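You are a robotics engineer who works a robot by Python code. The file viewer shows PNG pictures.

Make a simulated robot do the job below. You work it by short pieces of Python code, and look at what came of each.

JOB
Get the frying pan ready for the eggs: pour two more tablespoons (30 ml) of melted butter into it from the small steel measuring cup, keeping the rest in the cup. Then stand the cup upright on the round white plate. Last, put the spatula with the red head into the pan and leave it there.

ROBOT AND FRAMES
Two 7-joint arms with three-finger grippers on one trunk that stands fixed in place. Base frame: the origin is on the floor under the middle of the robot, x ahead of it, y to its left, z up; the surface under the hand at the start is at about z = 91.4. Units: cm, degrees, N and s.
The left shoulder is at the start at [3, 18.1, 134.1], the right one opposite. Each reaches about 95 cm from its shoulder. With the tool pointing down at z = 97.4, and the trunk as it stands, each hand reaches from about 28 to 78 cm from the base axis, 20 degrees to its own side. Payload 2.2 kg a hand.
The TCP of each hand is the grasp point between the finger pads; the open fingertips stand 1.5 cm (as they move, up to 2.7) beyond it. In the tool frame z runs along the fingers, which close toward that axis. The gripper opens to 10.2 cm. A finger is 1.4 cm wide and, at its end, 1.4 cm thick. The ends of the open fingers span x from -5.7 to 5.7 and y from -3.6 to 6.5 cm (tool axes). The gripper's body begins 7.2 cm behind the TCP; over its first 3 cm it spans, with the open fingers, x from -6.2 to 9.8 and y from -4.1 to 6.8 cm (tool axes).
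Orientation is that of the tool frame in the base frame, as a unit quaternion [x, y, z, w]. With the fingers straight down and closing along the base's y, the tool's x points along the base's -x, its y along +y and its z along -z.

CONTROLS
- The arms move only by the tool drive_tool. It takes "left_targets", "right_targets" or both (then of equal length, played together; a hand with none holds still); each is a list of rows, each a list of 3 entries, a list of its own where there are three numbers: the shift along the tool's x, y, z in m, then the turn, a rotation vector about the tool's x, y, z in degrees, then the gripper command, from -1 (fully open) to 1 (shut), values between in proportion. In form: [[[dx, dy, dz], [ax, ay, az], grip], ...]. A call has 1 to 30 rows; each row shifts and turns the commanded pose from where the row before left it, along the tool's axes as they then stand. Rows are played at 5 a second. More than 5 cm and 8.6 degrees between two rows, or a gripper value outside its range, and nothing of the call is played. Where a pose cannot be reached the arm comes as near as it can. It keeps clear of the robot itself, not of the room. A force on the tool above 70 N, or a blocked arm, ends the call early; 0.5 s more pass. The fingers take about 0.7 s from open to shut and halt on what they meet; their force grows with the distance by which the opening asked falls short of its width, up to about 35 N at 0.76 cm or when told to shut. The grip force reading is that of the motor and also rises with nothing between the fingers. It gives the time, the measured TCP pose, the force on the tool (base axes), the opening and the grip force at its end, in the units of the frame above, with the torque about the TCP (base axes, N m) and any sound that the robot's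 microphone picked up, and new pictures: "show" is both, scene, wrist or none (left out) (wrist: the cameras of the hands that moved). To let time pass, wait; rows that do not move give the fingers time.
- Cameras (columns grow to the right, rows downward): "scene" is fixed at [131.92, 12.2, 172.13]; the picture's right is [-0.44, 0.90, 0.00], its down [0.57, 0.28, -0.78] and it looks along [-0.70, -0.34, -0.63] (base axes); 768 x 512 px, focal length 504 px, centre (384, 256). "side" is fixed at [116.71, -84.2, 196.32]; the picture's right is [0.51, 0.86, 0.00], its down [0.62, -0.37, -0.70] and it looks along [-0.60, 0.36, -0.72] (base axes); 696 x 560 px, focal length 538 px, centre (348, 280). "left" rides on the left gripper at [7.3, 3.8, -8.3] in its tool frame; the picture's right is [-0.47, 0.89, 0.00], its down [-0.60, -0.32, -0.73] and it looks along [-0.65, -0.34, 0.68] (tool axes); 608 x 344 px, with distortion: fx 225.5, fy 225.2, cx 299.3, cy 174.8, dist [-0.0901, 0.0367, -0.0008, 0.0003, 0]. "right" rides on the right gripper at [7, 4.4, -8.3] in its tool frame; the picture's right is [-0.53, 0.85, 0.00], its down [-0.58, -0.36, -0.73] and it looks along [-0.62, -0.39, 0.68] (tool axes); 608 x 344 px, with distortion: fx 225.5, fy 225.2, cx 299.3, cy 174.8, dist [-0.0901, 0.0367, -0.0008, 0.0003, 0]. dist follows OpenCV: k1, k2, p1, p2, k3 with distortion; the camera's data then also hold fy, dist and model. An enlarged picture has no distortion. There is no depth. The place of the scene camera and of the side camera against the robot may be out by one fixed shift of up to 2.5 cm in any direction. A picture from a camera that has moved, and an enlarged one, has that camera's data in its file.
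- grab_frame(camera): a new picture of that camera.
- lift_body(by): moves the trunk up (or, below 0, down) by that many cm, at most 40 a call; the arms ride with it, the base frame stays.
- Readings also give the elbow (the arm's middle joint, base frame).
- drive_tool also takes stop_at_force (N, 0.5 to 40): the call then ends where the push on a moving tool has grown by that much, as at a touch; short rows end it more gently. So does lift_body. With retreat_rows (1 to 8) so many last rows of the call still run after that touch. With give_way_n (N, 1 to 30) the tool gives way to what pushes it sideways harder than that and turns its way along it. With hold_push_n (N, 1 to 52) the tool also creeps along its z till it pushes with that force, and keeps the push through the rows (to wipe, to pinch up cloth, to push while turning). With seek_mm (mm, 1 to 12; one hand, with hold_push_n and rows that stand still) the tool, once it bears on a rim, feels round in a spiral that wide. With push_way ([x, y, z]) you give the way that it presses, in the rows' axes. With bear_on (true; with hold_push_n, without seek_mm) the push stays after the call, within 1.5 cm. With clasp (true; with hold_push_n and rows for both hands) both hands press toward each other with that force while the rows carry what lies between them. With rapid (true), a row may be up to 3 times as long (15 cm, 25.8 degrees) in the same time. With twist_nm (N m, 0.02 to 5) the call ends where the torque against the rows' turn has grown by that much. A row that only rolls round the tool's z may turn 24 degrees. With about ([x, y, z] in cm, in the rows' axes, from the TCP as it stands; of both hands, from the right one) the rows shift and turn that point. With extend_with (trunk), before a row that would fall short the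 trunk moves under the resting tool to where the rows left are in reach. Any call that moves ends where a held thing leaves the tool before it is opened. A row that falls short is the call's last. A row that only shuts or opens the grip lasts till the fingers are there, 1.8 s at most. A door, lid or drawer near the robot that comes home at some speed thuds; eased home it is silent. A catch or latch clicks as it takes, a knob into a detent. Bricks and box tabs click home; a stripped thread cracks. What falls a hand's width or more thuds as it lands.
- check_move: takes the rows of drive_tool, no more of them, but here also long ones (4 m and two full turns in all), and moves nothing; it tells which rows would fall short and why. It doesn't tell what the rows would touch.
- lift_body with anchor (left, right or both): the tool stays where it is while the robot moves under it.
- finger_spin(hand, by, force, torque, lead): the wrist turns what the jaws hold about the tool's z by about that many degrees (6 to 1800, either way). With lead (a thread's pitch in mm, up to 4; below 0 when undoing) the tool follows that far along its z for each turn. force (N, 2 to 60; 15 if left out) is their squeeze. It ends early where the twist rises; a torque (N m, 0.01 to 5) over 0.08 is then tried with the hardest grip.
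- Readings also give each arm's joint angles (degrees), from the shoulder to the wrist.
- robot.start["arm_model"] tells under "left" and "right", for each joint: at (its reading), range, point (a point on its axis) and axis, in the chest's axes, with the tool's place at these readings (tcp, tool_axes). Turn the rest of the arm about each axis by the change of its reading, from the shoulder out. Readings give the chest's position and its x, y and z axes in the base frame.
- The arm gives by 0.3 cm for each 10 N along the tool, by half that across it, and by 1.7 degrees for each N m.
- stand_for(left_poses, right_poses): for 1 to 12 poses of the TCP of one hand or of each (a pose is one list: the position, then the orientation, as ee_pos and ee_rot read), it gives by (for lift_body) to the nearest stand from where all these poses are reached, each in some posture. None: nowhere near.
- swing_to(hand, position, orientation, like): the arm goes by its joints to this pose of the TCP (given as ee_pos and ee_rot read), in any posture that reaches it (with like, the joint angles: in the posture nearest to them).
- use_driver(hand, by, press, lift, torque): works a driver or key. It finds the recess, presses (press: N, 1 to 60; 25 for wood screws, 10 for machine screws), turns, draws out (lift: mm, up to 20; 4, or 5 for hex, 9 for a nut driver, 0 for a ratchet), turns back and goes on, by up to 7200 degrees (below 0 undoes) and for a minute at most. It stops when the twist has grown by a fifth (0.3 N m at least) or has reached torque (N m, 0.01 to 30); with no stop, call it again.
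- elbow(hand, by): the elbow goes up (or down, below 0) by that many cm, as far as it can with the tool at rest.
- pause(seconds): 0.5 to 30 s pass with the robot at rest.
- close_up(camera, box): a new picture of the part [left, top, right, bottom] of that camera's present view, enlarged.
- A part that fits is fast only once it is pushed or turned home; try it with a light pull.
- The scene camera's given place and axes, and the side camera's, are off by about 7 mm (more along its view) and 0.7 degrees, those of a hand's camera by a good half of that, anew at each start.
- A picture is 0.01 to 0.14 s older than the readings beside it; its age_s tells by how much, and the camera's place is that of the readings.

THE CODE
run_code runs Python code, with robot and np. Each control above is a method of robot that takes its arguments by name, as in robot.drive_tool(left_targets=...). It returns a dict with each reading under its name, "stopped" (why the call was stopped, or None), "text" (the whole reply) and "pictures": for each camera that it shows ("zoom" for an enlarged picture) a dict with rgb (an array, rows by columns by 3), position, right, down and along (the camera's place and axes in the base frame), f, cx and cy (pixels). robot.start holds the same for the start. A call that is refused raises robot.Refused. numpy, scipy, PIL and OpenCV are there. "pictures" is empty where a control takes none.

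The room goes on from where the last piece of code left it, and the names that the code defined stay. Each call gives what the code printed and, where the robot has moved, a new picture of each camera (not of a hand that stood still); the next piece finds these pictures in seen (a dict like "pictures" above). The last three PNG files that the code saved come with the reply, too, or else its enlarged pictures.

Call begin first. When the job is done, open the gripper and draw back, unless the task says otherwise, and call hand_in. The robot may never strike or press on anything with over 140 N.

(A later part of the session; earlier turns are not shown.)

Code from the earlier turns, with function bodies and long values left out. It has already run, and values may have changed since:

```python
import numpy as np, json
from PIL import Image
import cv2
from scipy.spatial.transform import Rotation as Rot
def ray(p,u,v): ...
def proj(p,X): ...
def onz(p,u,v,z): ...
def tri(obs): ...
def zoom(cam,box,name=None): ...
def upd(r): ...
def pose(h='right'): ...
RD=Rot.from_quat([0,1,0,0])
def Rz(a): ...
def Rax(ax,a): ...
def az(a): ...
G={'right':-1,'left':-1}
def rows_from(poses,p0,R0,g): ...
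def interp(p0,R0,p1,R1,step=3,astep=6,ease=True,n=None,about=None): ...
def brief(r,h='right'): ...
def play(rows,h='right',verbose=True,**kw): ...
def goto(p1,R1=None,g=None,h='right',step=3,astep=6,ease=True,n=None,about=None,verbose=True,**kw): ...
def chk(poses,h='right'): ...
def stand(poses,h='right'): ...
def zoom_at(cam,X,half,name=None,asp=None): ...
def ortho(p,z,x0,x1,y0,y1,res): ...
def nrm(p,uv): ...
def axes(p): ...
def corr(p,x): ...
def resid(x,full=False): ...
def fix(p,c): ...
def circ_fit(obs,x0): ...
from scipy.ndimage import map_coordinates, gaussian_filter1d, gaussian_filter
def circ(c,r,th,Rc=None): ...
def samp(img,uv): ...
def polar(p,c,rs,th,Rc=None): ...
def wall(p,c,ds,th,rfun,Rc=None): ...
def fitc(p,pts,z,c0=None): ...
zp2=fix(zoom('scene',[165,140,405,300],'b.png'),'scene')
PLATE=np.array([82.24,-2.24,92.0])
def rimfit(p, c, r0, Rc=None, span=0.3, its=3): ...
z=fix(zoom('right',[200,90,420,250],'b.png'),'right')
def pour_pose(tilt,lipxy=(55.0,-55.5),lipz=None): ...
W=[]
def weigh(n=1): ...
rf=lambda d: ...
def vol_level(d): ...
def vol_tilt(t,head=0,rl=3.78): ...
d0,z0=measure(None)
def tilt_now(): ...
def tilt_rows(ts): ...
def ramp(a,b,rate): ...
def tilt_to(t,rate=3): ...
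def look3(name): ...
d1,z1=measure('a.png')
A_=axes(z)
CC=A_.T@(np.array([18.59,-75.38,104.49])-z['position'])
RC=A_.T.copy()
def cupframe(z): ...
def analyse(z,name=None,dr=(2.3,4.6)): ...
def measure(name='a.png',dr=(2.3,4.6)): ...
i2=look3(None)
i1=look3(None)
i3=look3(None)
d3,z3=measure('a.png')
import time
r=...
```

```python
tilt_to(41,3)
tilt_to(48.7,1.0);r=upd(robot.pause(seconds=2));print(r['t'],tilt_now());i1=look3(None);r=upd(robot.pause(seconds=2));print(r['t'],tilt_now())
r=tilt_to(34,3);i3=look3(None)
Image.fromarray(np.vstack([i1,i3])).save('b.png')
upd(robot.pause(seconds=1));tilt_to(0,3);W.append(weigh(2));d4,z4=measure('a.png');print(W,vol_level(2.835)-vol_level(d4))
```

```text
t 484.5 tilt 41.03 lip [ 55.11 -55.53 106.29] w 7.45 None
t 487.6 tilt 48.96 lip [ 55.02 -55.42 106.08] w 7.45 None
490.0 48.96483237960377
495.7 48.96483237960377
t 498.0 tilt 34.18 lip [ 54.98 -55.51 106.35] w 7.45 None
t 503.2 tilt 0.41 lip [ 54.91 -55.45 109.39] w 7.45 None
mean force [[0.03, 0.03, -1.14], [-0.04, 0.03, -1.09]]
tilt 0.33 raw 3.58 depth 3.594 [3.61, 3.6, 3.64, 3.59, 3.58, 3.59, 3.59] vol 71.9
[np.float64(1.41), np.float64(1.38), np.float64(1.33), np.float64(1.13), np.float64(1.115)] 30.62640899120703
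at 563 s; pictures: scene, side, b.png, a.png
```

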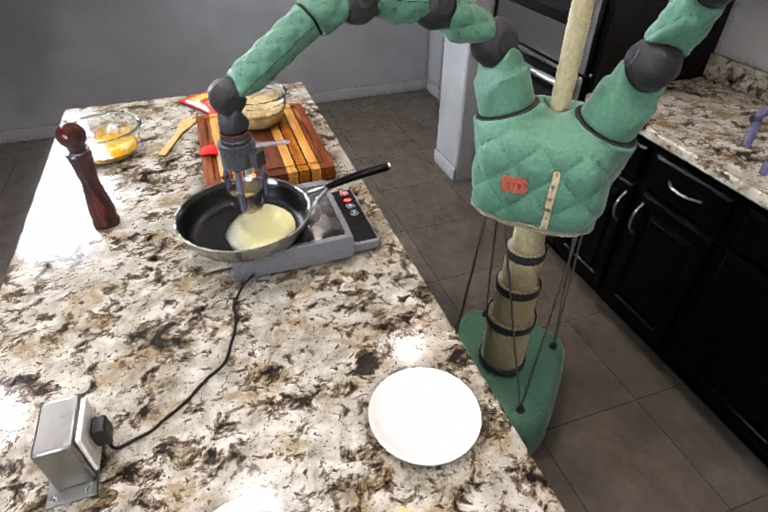

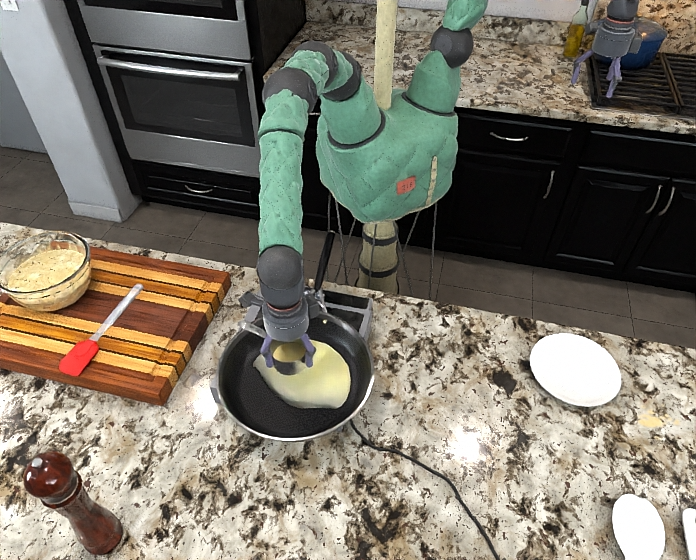

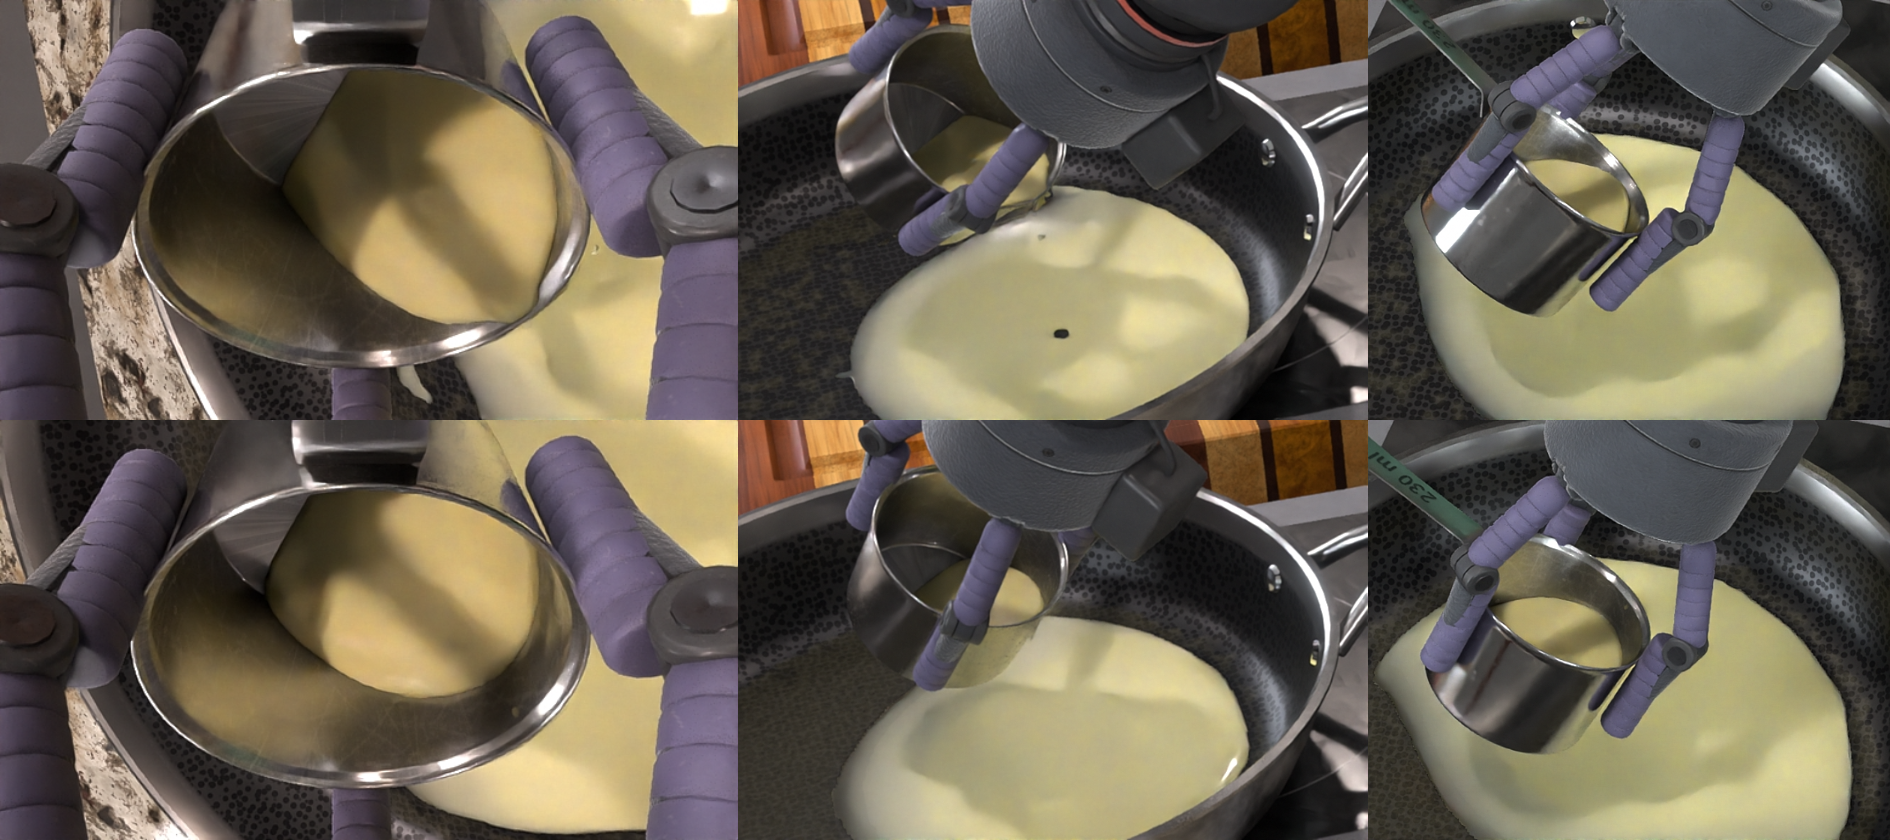

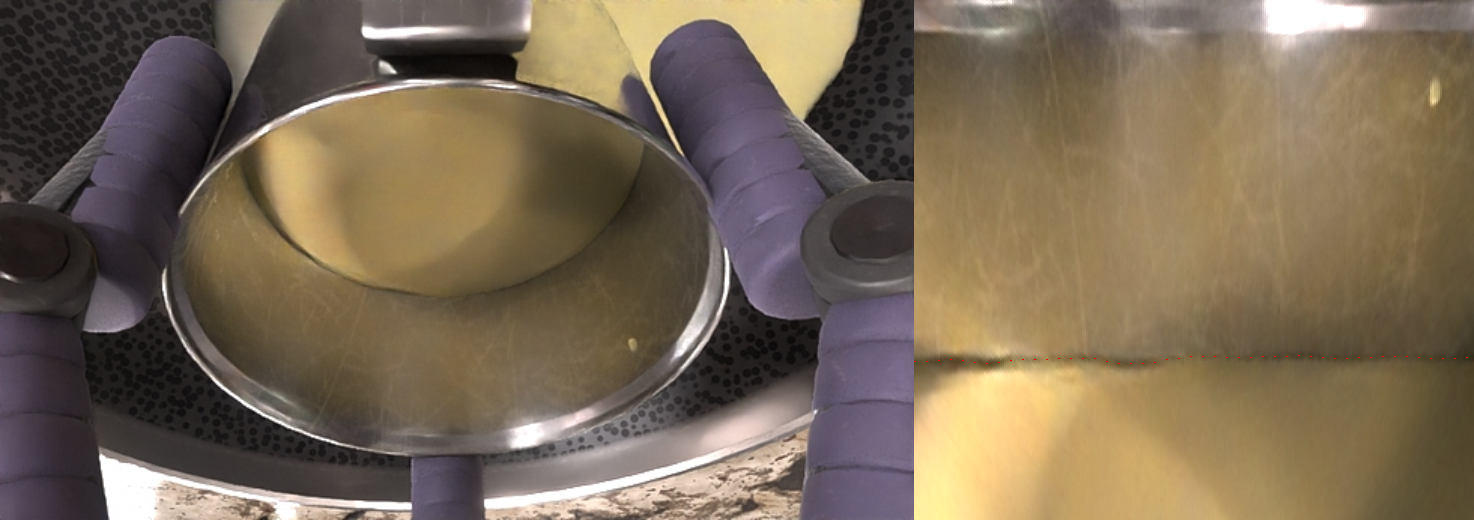

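```python
print('hob corners',onz(zp2,688,343,91.4),onz(zp2,225,453,91.4))
MID=np.array([66.0,-18.0])
ha=190; RH=Rax(az(ha-90),-18)*Rz(ha-180)*RD
print(RH.apply([0,0,1]))
stand([([*MID,95.7],Rz(30)*RD),(np.r_[PLATE[:2],97.5]+8.2*az(ha),RH),(np.r_[PLATE[:2],103]+8.2*az(ha),RH)])
p,R=pose()
chk([([p[0],p[1],115],R),([*MID,115],Rz(30)*RD),([*MID,95.7],Rz(30)*RD)])
goto([p[0],p[1],115],R,step=1.2)
goto([*MID,115],Rz(30)*RD,n=30)
goto([*MID,101],Rz(30)*RD,step=1.5)
```

```text
hob corners [ 40.74 -31.47  91.4 ] [ 67.61 -56.35  91.4 ]
[ 0.3   0.05 -0.95]
by: -10.0
every row is in reach
t 565.5 stop None pos [55.07, -59.48, 115.01] rot [-0.502, 0.865, -0.002, -0.003] F [0.6, 0.7, -2.2] T [0.03, -0.01, 0.02] w 7.43 gf 34.0
t 572.3 stop None pos [66.08, -17.84, 115.1] rot [-0.26, 0.966, -0.001, 0.0] F [-0.5, 0.0, -1.3] T [-0.02, -0.01, -0.01] w 7.43 gf 34.1
t 575.8 stop None pos [65.85, -18.21, 101.04] rot [-0.256, 0.967, -0.001, -0.002] F [0.5, 0.7, -0.8] T [-0.01, 0.01, 0.02] w 7.43 gf 33.4
at 576 s; pictures: scene, right, side
```

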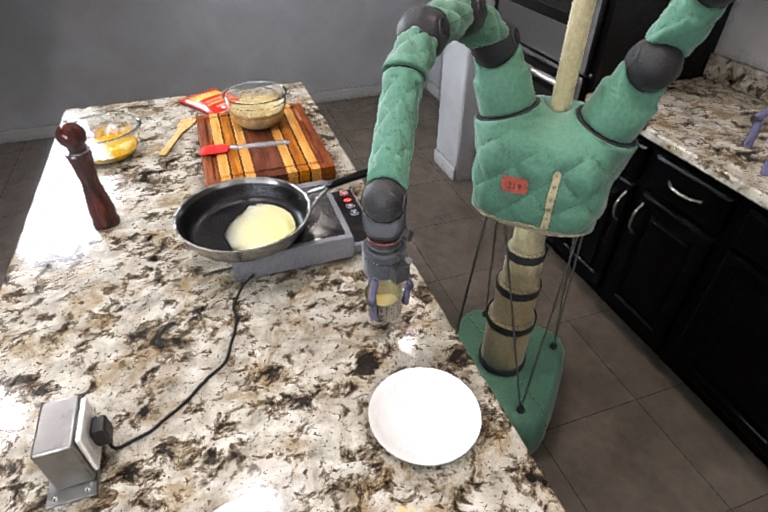

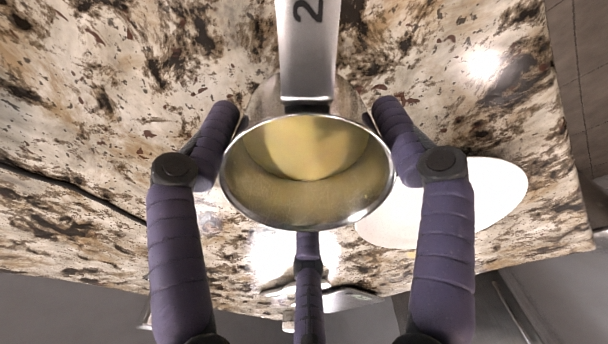

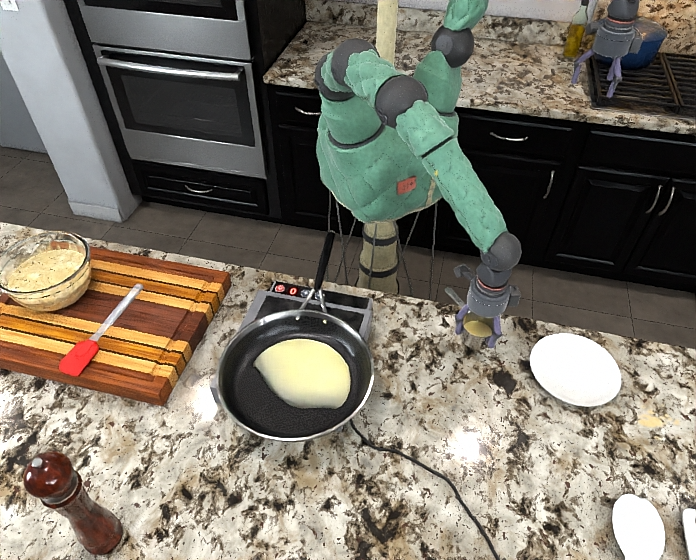

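```python
goto([*MID,96.6],Rz(30)*RD,step=1)
r=goto([*MID,95.2],Rz(30)*RD,n=14,ease=False,stop_at_force=3)
r=upd(robot.pause(seconds=2));brief(r);print(r['right_mean force'])
zoom_at('scene',np.r_[MID,95],40,'a.png');zoom('side',[255,270,345,320],'b.png');
```

```text
t 577.5 stop None pos [66.08, -17.85, 96.68] rot [-0.26, 0.965, 0.0, 0.002] F [0.5, 0.5, -1.6] T [-0.01, -0.04, -0.01] w 7.43 gf 33.1
STOPPED stopped in row 13 (right hand): the force on the tool changed by as much as was asked; the commanded pose now lies on the row's line, as far along as the tool got
t 580.7 stop stopped in row 13 (right hand): the force on the tool changed by as much as was asked; the commanded pose now lies on the row's line, as far along as the tool got pos [65.99, -17.9, 95.6] rot [-0.26, 0.965, -0.001, 0.002] F [0.8, 0.0, -0.8] T [-0.01, -0.03, 0.02] w 7.43 gf 34.0
t 582.7 stop None pos [66.02, -17.88, 95.62] rot [-0.26, 0.966, 0.004, 0.0] F [0.1, 0.5, -1.4] T [-0.05, -0.04, 0.0] w 7.43 gf 33.9
[0.0, -0.07, -0.6]
at 583 s; pictures: scene, right, side, a.png, b.png
```

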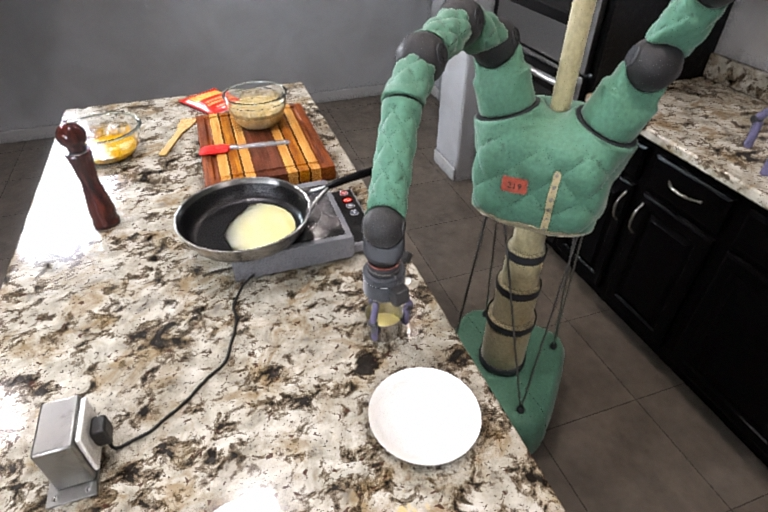

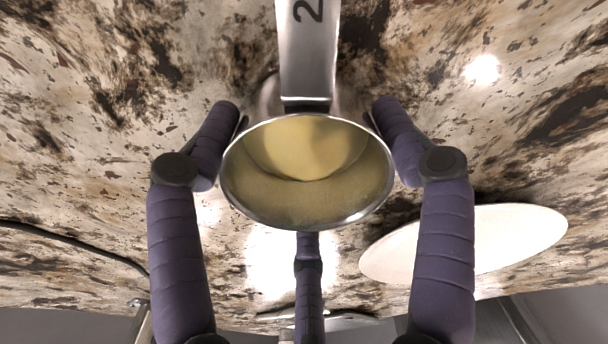

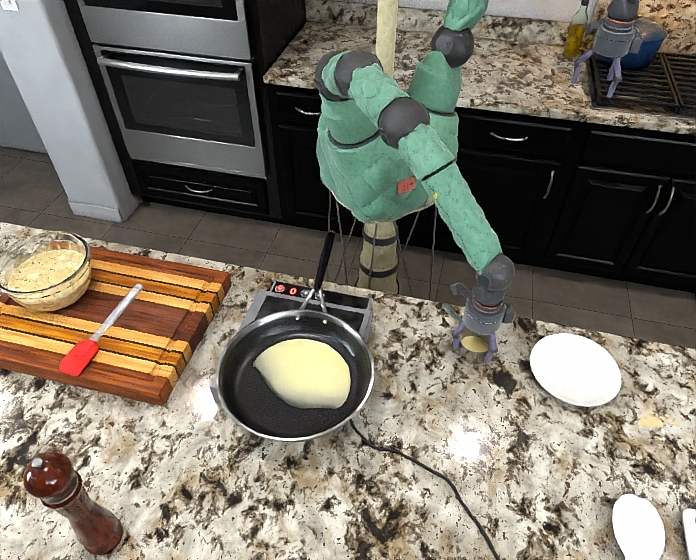

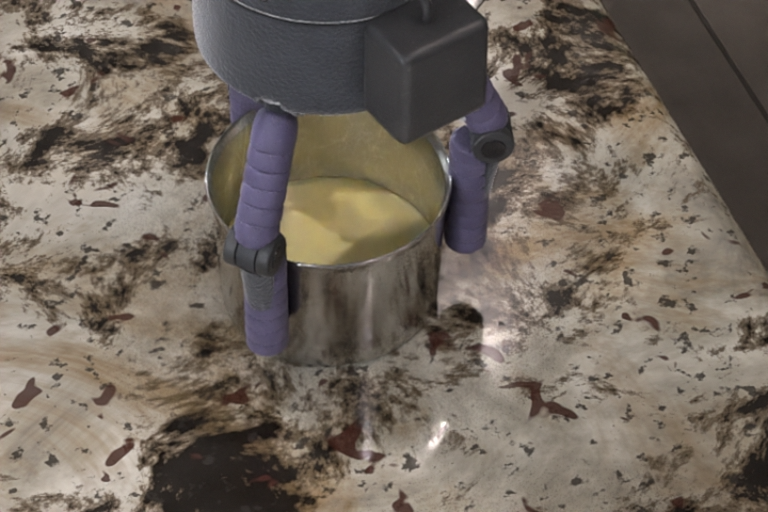

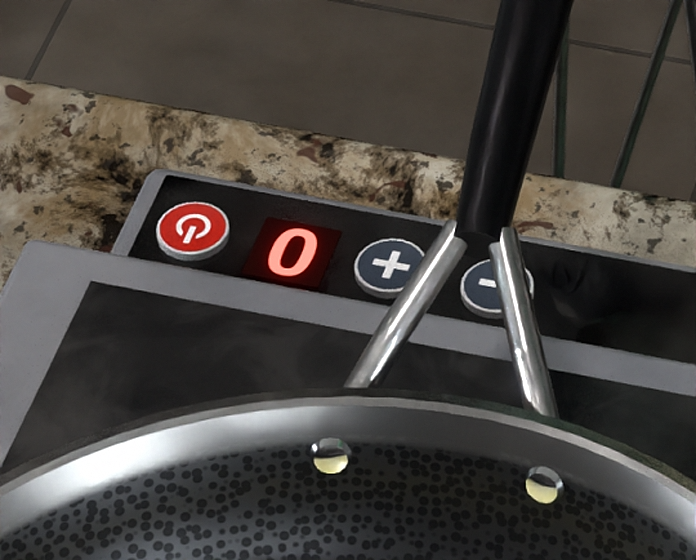

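```python
r=play([[[0,0,0],[0,0,0],g] for g in (-0.42,-0.52,-0.62,-0.75,-0.9,-1,-1,-1)]);G['right']=-1
p,R=pose()
goto([p[0],p[1],105],R,step=1.5)
goto([p[0]-7,p[1],105],R,step=2)
upd(robot.pause(seconds=1))
C2=np.r_[MID,96.8]
zA=fix(zoom_at('right',C2+[-4,0,0],95,'a.png'),'right')
zB=fix(zoom_at('side',C2+[-4,0,0],47,'b.png'),'side');zC=fix(zoom_at('scene',C2+[-4,0,0],45,'c.png'),'scene')
```

```text
t 584.8 stop None pos [66.01, -17.87, 95.57] rot [-0.261, 0.965, 0.003, -0.002] F [-1.0, -0.2, 0.2] T [-0.01, 0.05, 0.02] w 9.91 gf 0.1
t 587.4 stop None pos [66.04, -17.98, 104.86] rot [-0.261, 0.965, 0.003, -0.002] F [-0.1, 0.5, 0.7] T [-0.03, 0.01, 0.0] w 9.91 gf 0.1
t 589.1 stop None pos [59.0, -17.95, 105.01] rot [-0.26, 0.966, 0.002, -0.001] F [-0.6, 0.2, 0.0] T [-0.04, 0.01, 0.0] w 9.91 gf 0.1
at 590 s; pictures: scene, right, side, a.png, b.png, c.png
```

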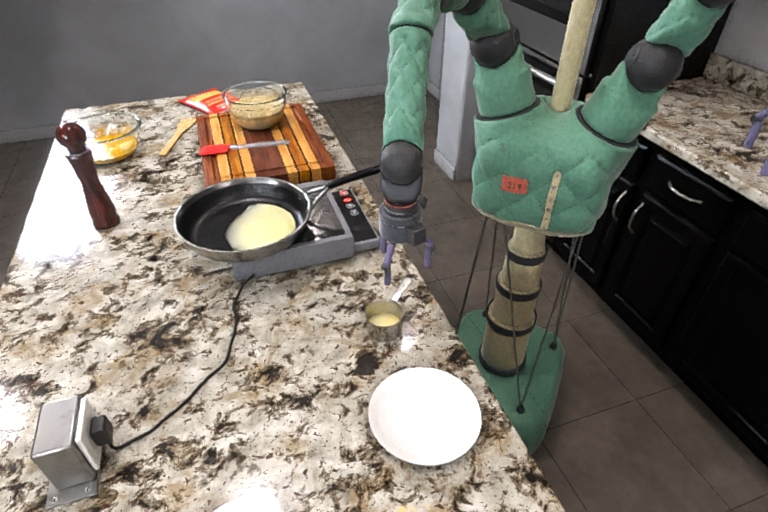

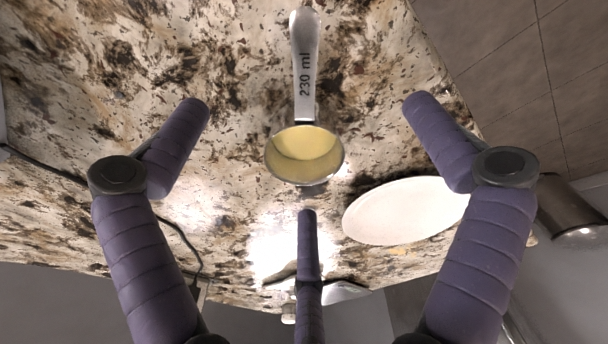

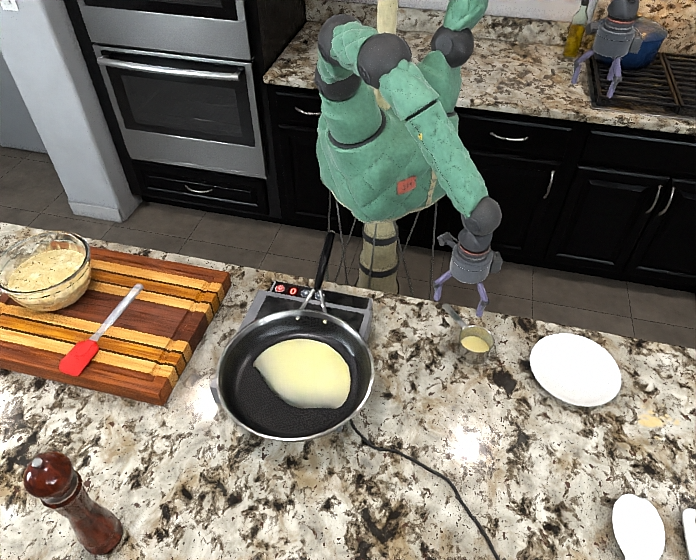

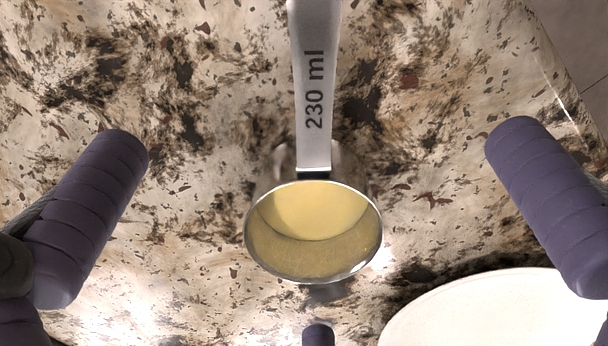

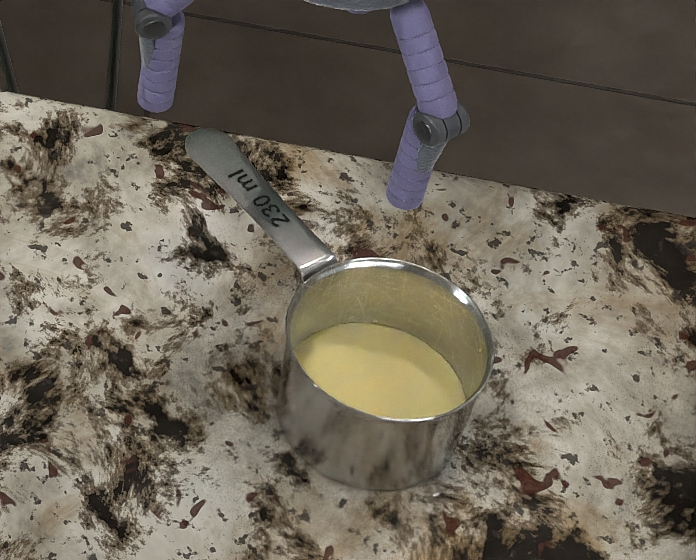

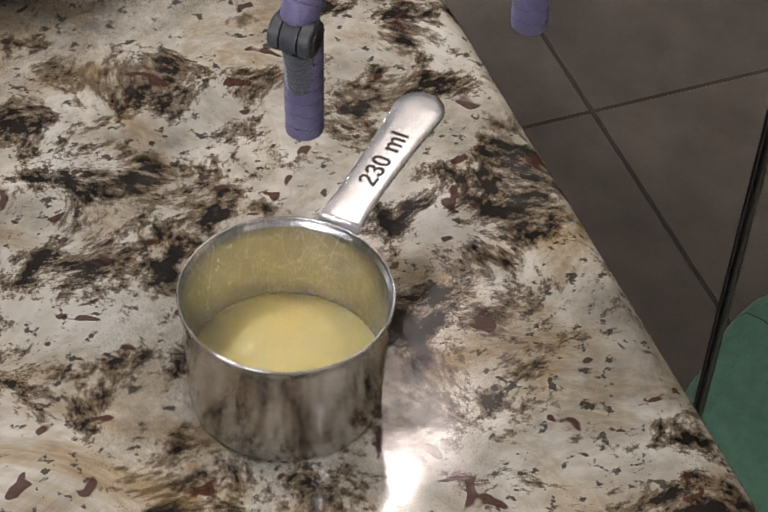

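```python
print(circ_fit([(zA,[(243,236),(384,231),(312,179),(315,284)]),(zB,[(285,322),(494,358),(365,257),(410,421)]),(zC,[(176,296),(396,295),(285,216),(282,375)])],[66,-18,96.8,4]))
print(fitc(zA,[(243,236),(384,231),(312,179),(315,284)],96.8))
print('root',tri([(zA,313,168),(zB,316,261),(zC,341,218)]),'2',tri([(zA,313,103),(zB,271,208),(zC,376,171)]))
for u,v in ((287,5),(342,5),(293,80),(335,80),(296,150),(331,150)): print(onz(zA,u,v,96.55))
r=upd(robot.lift_body(by=-10,anchor='right'));brief(r);print(r['trunk travel left (down, up)'],r['right_joint angles'],r['right_elbow'])
```

```text
(array([ 66.01, -18.04,  96.59,   4.  ]), np.float64(0.06216412781794613))
(array([ 65.83, -17.92,   3.94]), np.float64(0.011546394041379582))
root (array([ 61.47, -17.94,  96.44]), array([0.08, 0.07, 0.04])) 2 (array([ 58.39, -17.83,  96.36]), array([0.05, 0.05, 0.07]))
[ 54.71 -18.69  96.55]
[ 54.76 -16.74  96.55]
[ 57.29 -18.62  96.55]
[ 57.35 -16.92  96.55]
[ 60.44 -18.64  96.55]
[ 60.49 -17.02  96.55]
t 592.2 stop None pos [59.02, -17.9, 105.21] rot [-0.261, 0.965, 0.003, -0.001] F [-1.0, -0.2, 0.0] T [-0.01, 0.02, 0.02] w 9.91 gf 0.1
[-32.5, 21.5] [-1.4, 30.1, 26.4, 74.2, -25.1, 52.7, -12.8] [30.16, -25.48, 146.16]
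at 592 s; pictures: scene, left, side
```

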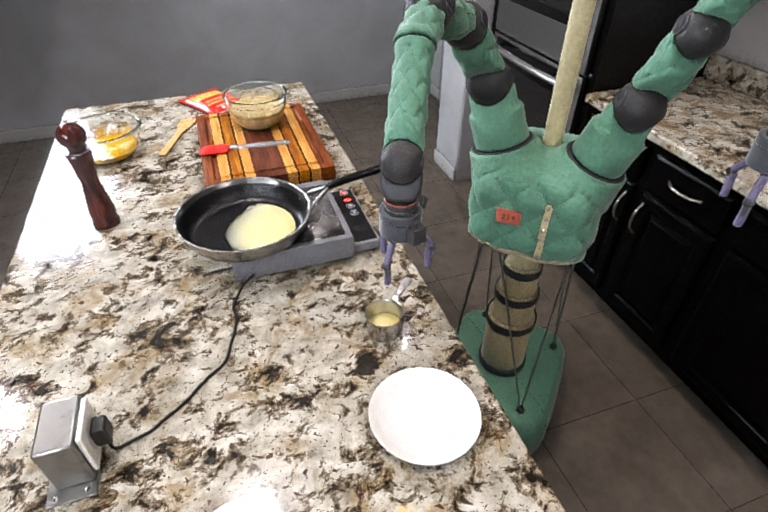

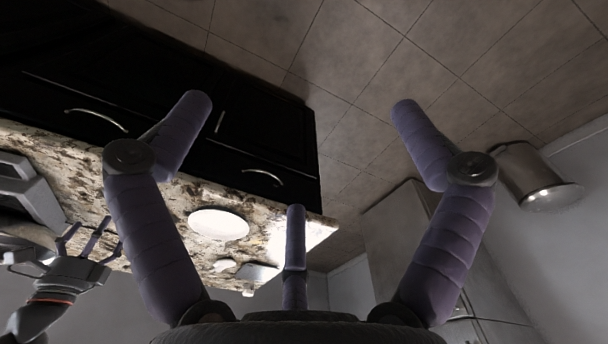

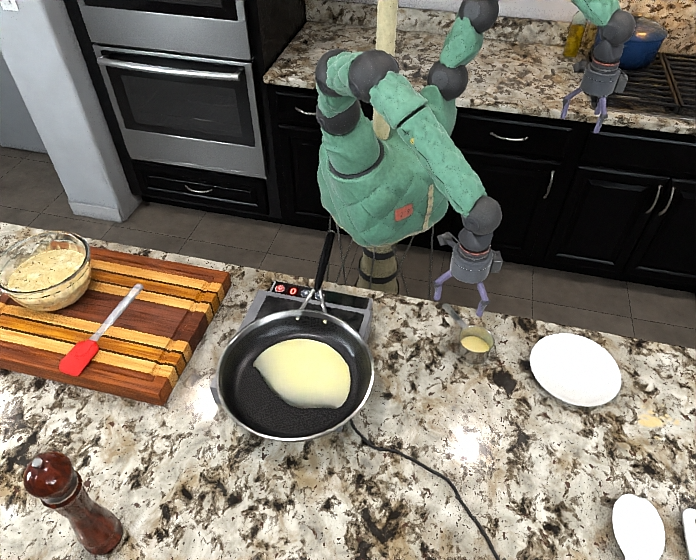

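```python
def RHf(ha,t=18): return Rax(az(ha-90),-t)*Rz(ha-180)*RD
RH0=RHf(179); TH=np.array([57.75,-18.3,96.9]); zt=RH0.apply([0,0,1])
goto(TH-5.5*zt,RH0,g=-0.1,step=1.5,astep=5)
r=upd(robot.pause(seconds=1));brief(r)
zA=fix(zoom_at('right',[60,-18,96.5],95,'a.png'),'right')
im=zA['rgb'].copy()
for X in ([65.95,-17.97,96.7],[61.47,-17.9,96.44],[58.39,-17.8,96.4],[55,-17.73,96.4]):
    cv2.circle(im,tuple(int(a) for a in proj(zA,X)[0]),2,(255,0,0),-1)
Image.fromarray(im).save('a.png')
chk([(TH,RH0),(TH+[0,0,6],RH0),(np.r_[PLATE[:2],103]+8.2*az(190),RHf(190)),(np.r_[PLATE[:2],97]+8.2*az(190),RHf(190))]);
```

```text
t 594.9 stop None pos [55.95, -18.27, 102.08] rot [0.011, 0.988, -0.003, 0.155] F [0.3, -0.1, 0.1] T [-0.03, 0.03, -0.02] w 5.37 gf 0.1
t 595.9 stop None pos [55.96, -18.26, 102.07] rot [0.011, 0.988, -0.003, 0.155] F [0.4, 0.3, 0.1] T [0.02, 0.03, 0.01] w 5.37 gf 0.0
every row is in reach
at 596 s; pictures: scene, right, side, a.png
```

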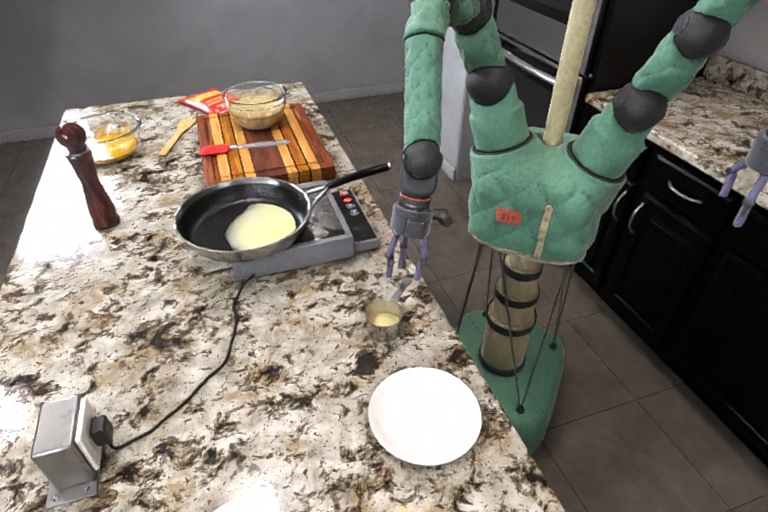

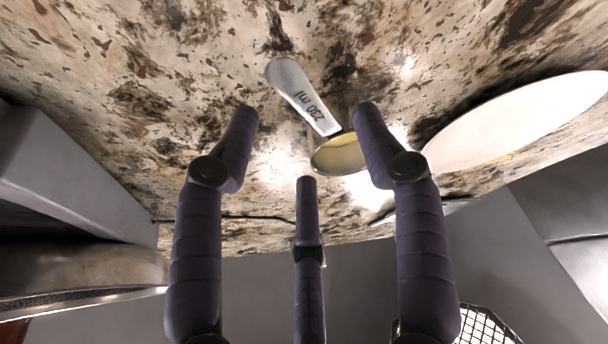

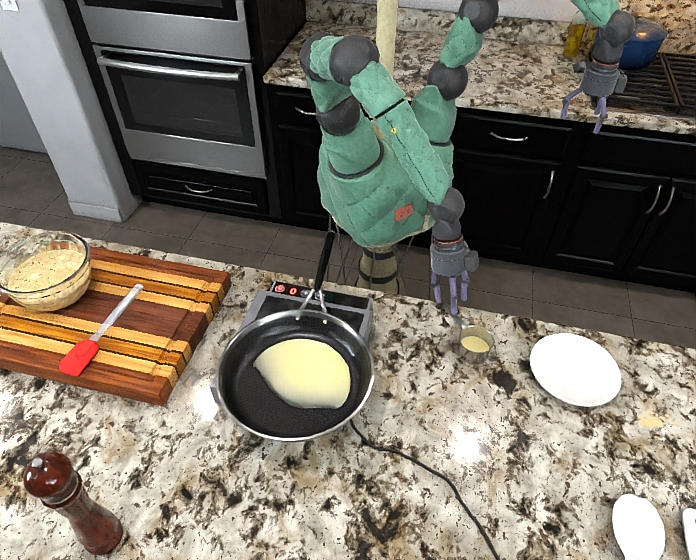

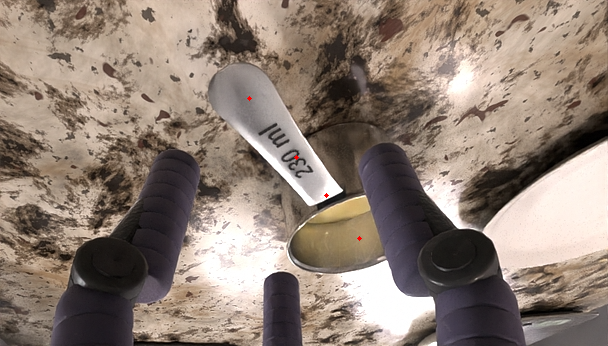

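```python
r=goto(TH,RH0,step=0.8,stop_at_force=3)
r=upd(robot.pause(seconds=1));brief(r)
def look_h(name,X):
    a=zoom('right',[190,60,430,240])['rgb'];b=zoom_at('scene',X,42)['rgb'];c=zoom_at('side',X,46)['rgb']
    im=np.hstack([cv2.resize(i,(int(i.shape[1]*420/i.shape[0]),420)) for i in (a,b,c)])
    if name: Image.fromarray(im).save(name)
    return im
look_h('a.png',[62,-18,96.5]);
```

```text
t 598.9 stop None pos [57.79, -18.14, 96.92] rot [0.011, 0.988, 0.0, 0.156] F [-0.2, 0.3, 1.1] T [0.0, 0.01, -0.01] w 5.37 gf 0.1
t 599.9 stop None pos [57.78, -18.16, 96.9] rot [0.011, 0.988, -0.001, 0.156] F [0.5, 0.0, 0.0] T [-0.04, 0.01, -0.02] w 5.37 gf 0.0
at 600 s; pictures: scene, right, side, a.png
```

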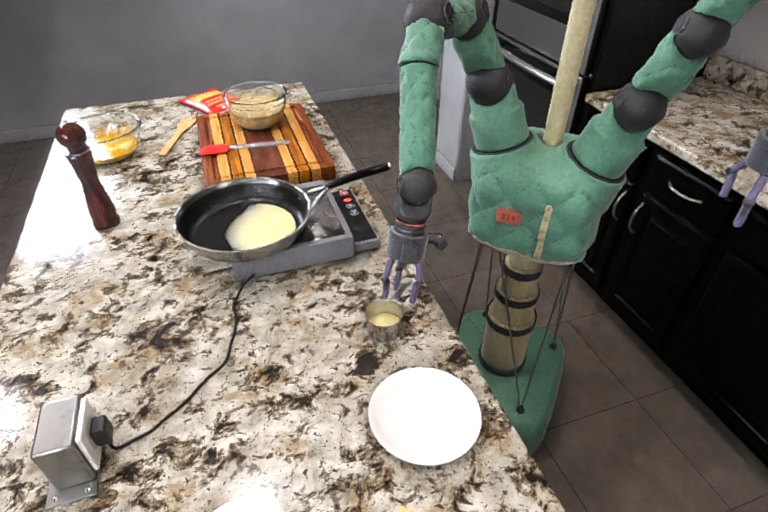

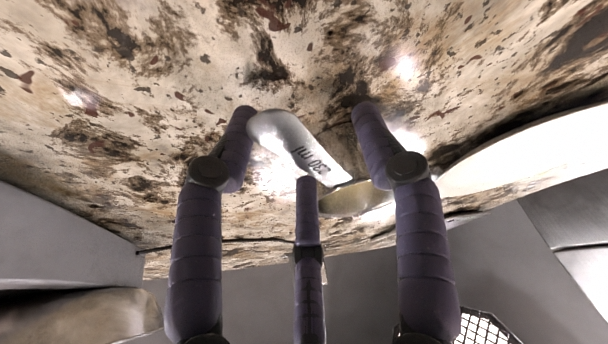

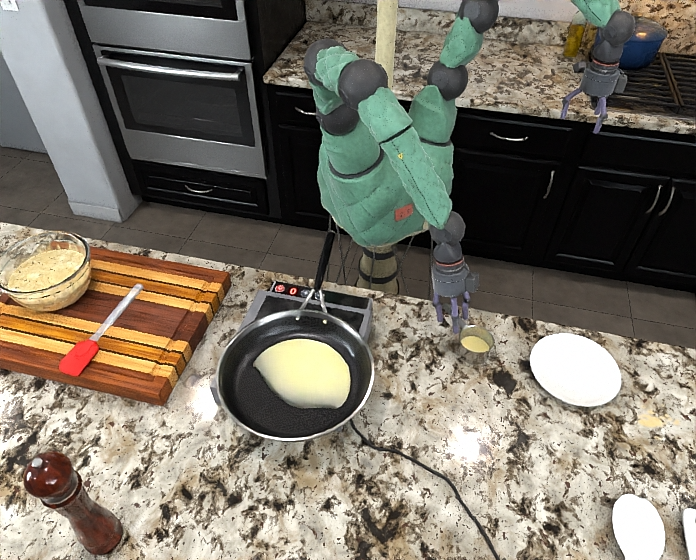

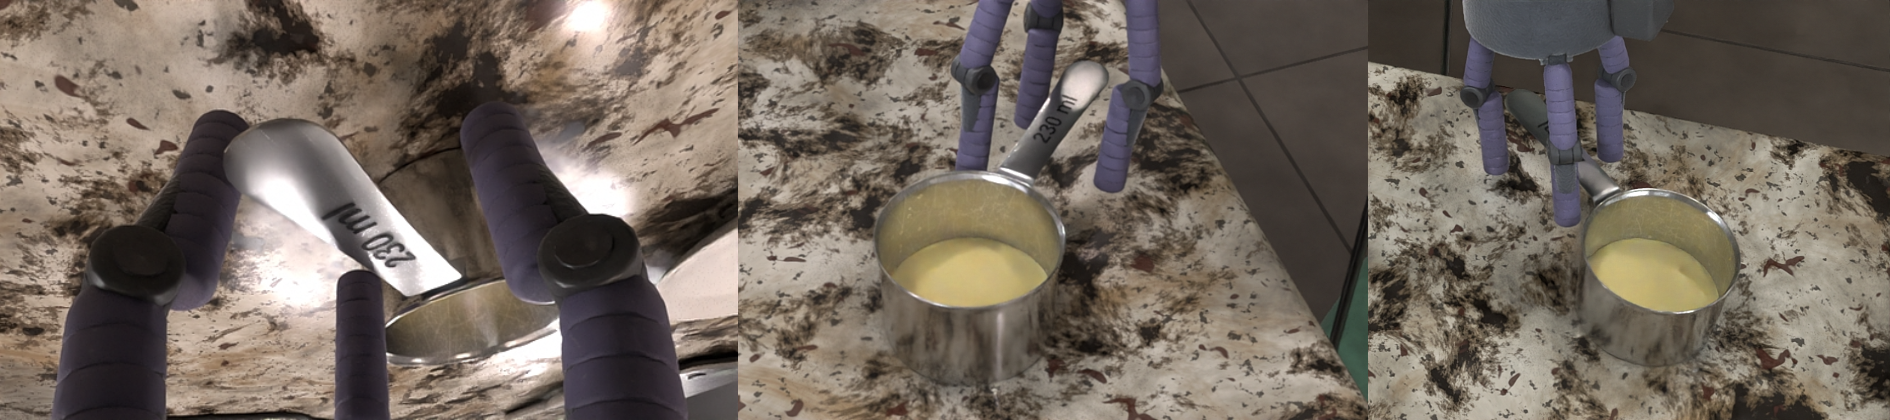

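```python
TH=np.array([57.8,-18.3,96.6]);goto(TH,RH0,n=3)
gs=[0.0,0.1,0.2,0.27,0.34,0.41,0.48,0.55,0.62,0.7,0.7,0.7]
r=play([[[0,0,0],[0,0,0],g] for g in gs]);G['right']=0.7
r=upd(robot.pause(seconds=1.5));brief(r);print(r['right_mean force'])
i1=look_h(None,[62,-18,96.5])
p,R=pose()
goto(p+[0,0,1.2],R,n=6)
r=upd(robot.pause(seconds=2));brief(r);print(r['right_mean force'])
i2=look_h(None,[62,-18,96.5])
r=upd(robot.pause(seconds=8));brief(r);print(r['right_mean force'])
i3=look_h(None,[62,-18,96.5])
Image.fromarray(np.vstack([i1,i2,i3])).save('a.png')
```

```text
t 600.8 stop None pos [57.77, -18.4, 96.54] rot [0.006, 0.988, -0.001, 0.157] F [0.0, 1.2, -0.3] T [0.0, 0.0, 0.0] w 5.37 gf 0.1
t 604.4 stop None pos [57.74, -18.42, 96.53] rot [0.005, 0.987, 0.002, 0.159] F [0.1, 0.3, -0.2] T [0.03, -0.08, -0.01] w 2.46 gf 33.4
t 605.9 stop None pos [57.75, -18.42, 96.53] rot [0.005, 0.987, 0.002, 0.159] F [-1.2, 0.0, 0.5] T [0.02, -0.1, -0.03] w 2.46 gf 33.4
[-0.48, 0.04, 0.75]
t 607.5 stop None pos [57.77, -18.43, 97.63] rot [0.005, 0.988, 0.0, 0.156] F [-0.4, 0.6, -1.5] T [0.01, 0.06, 0.01] w 2.46 gf 33.4
t 609.5 stop None pos [57.79, -18.43, 97.65] rot [0.005, 0.988, 0.0, 0.156] F [-0.5, -1.0, -0.4] T [0.01, 0.08, -0.02] w 2.46 gf 32.9
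[-0.03, -0.08, -0.75]
t 617.5 stop None pos [57.79, -18.43, 97.65] rot [0.005, 0.988, 0.0, 0.156] F [0.3, -0.6, -0.9] T [0.04, 0.05, -0.03] w 2.46 gf 33.6
[0.02, -0.03, -1.0]
at 618 s; pictures: scene, right, side, a.png
```

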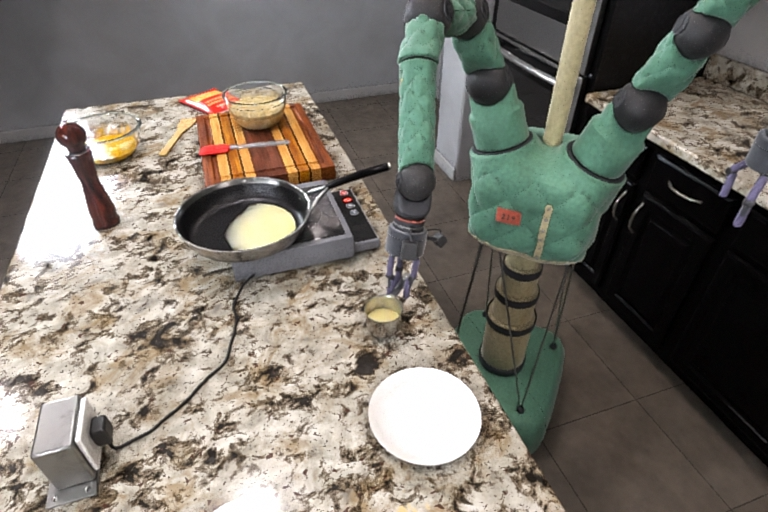

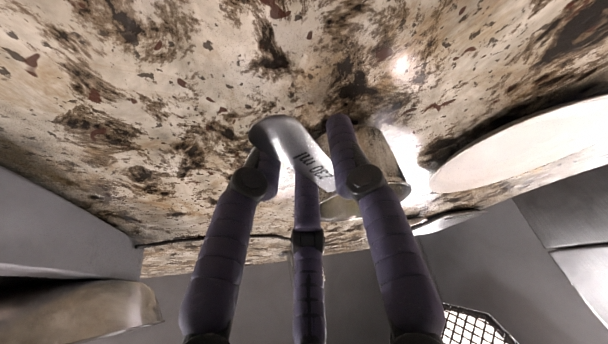

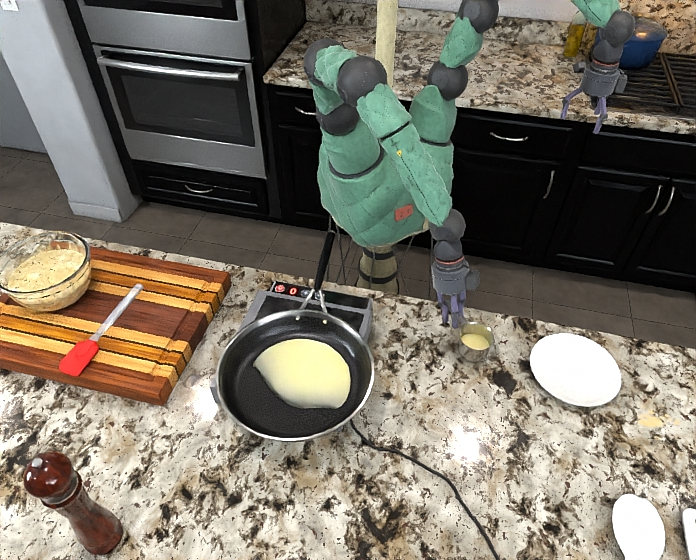

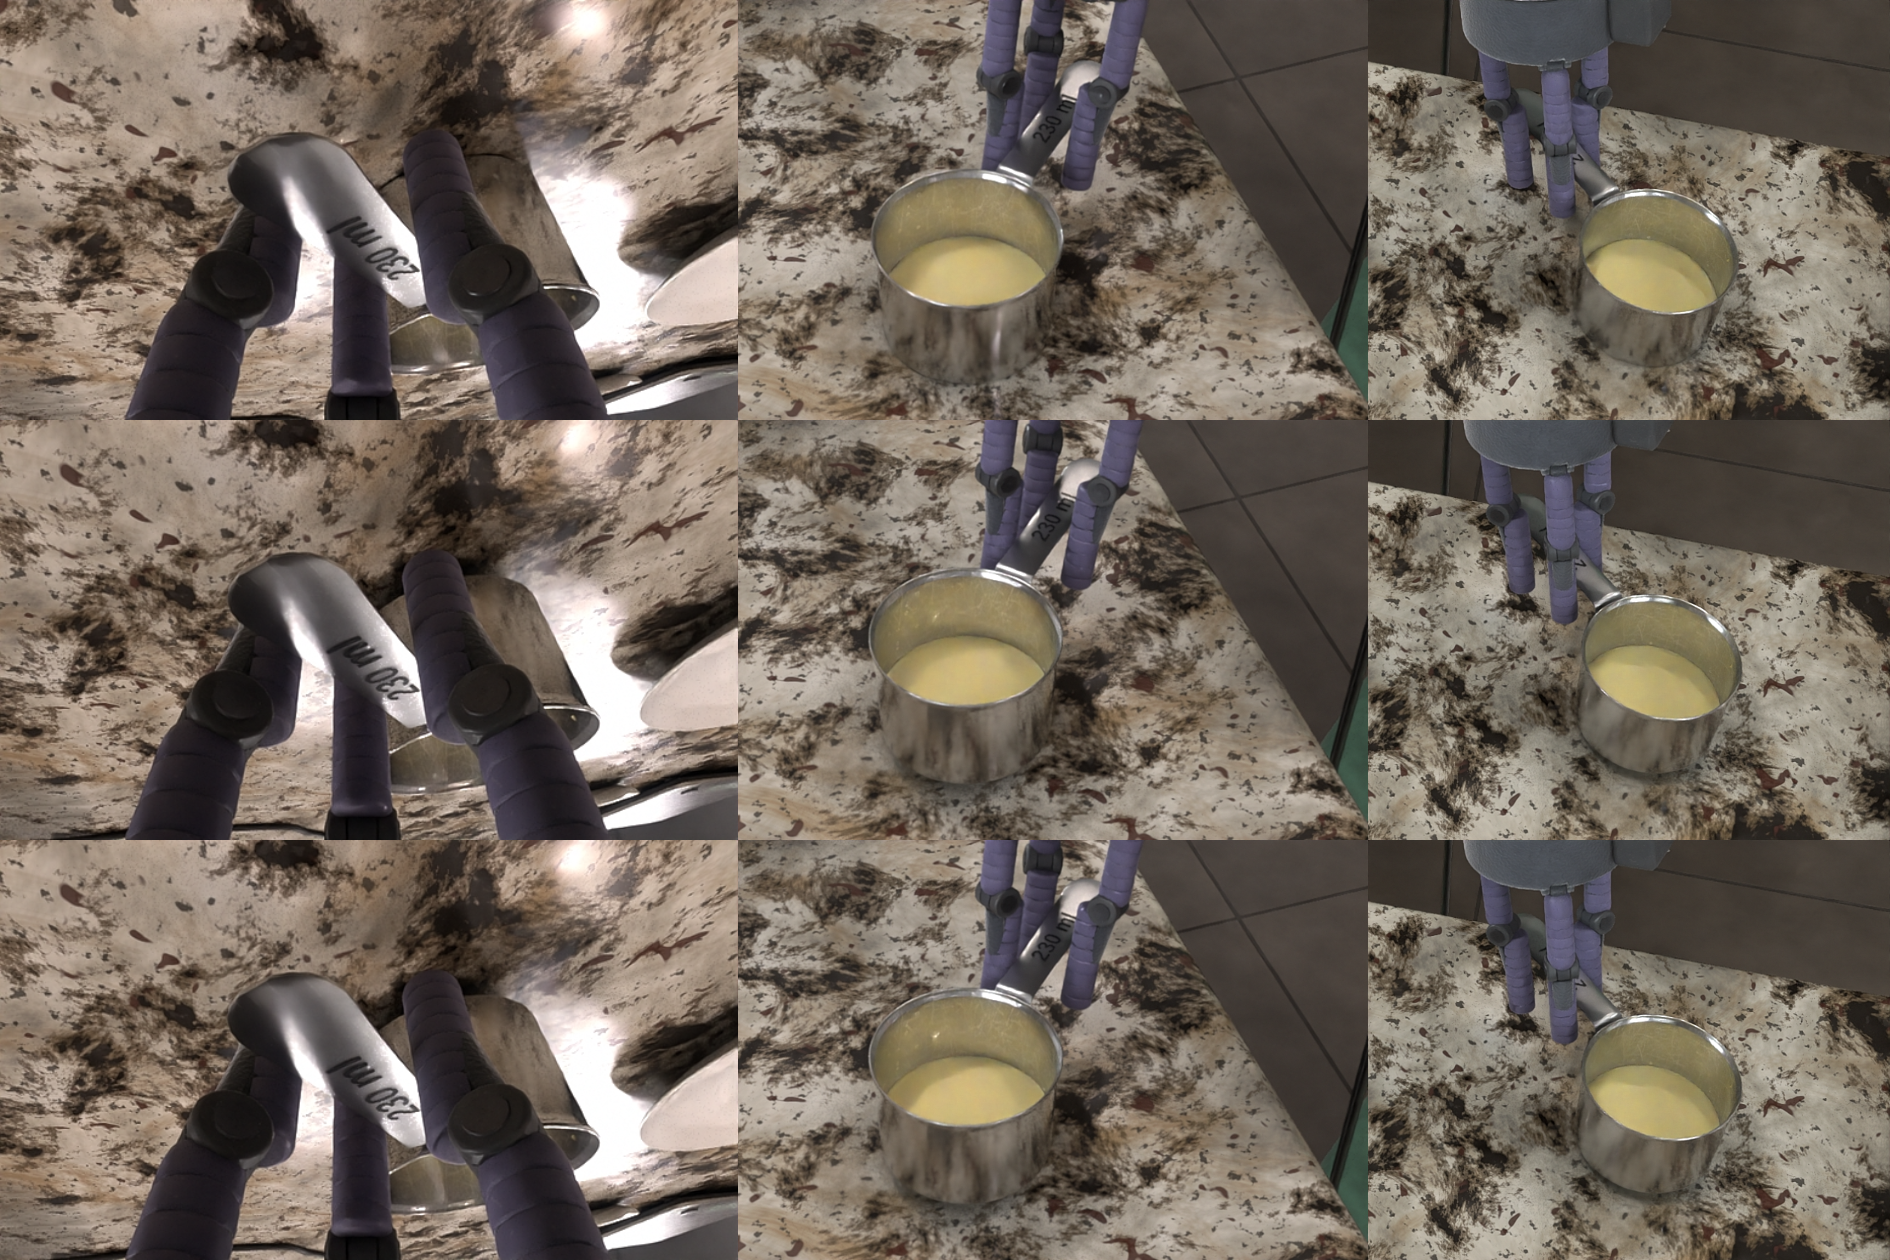

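```python
Rg=Rot.from_quat([0.005,0.987,0.002,0.159]); BASE_T=Rg.inv().apply(np.array([65.92,-18.03,91.3])-[57.75,-18.42,96.53])
RP=Rz(10)*Rg
def at_base(X,R): return np.array(X,float)-R.apply(BASE_T)
p,R=pose()
goto([p[0],p[1],102],R,step=1)
goto(at_base([*PLATE[:2],96.7],RP),RP,step=1.6)
goto(at_base([*PLATE[:2],93.8],RP),RP,step=.7)
r=upd(robot.pause(seconds=1.5));brief(r);print(r['right_joint angles'],pose()[0]+pose()[1].apply(BASE_T))
look_h('a.png',[80,-2.5,96]);
zoom_at('scene',[81,-2.5,95],75,'b.png');
```

```text
t 619.3 stop None pos [57.76, -18.48, 102.0] rot [0.005, 0.988, 0.0, 0.156] F [0.0, 0.3, -2.6] T [0.03, 0.1, 0.0] w 2.46 gf 33.7
t 623.9 stop None pos [74.33, -4.09, 102.03] rot [-0.08, 0.984, 0.014, 0.159] F [0.0, -0.8, -0.4] T [-0.04, 0.08, 0.02] w 2.46 gf 32.4
t 625.8 stop None pos [74.26, -3.78, 99.13] rot [-0.08, 0.984, 0.014, 0.159] F [0.5, 0.8, -1.3] T [-0.03, 0.08, 0.03] w 2.46 gf 32.8
t 627.3 stop None pos [74.21, -3.76, 99.12] rot [-0.08, 0.984, 0.014, 0.159] F [0.2, -0.5, -1.9] T [0.0, 0.09, 0.03] w 2.46 gf 33.7
[-9.8, 56.2, 23.3, 47.1, -29.4, 41.1, 17.6] [82.2 -2.  93.9]
at 627 s; pictures: scene, right, side, a.png, b.png
```

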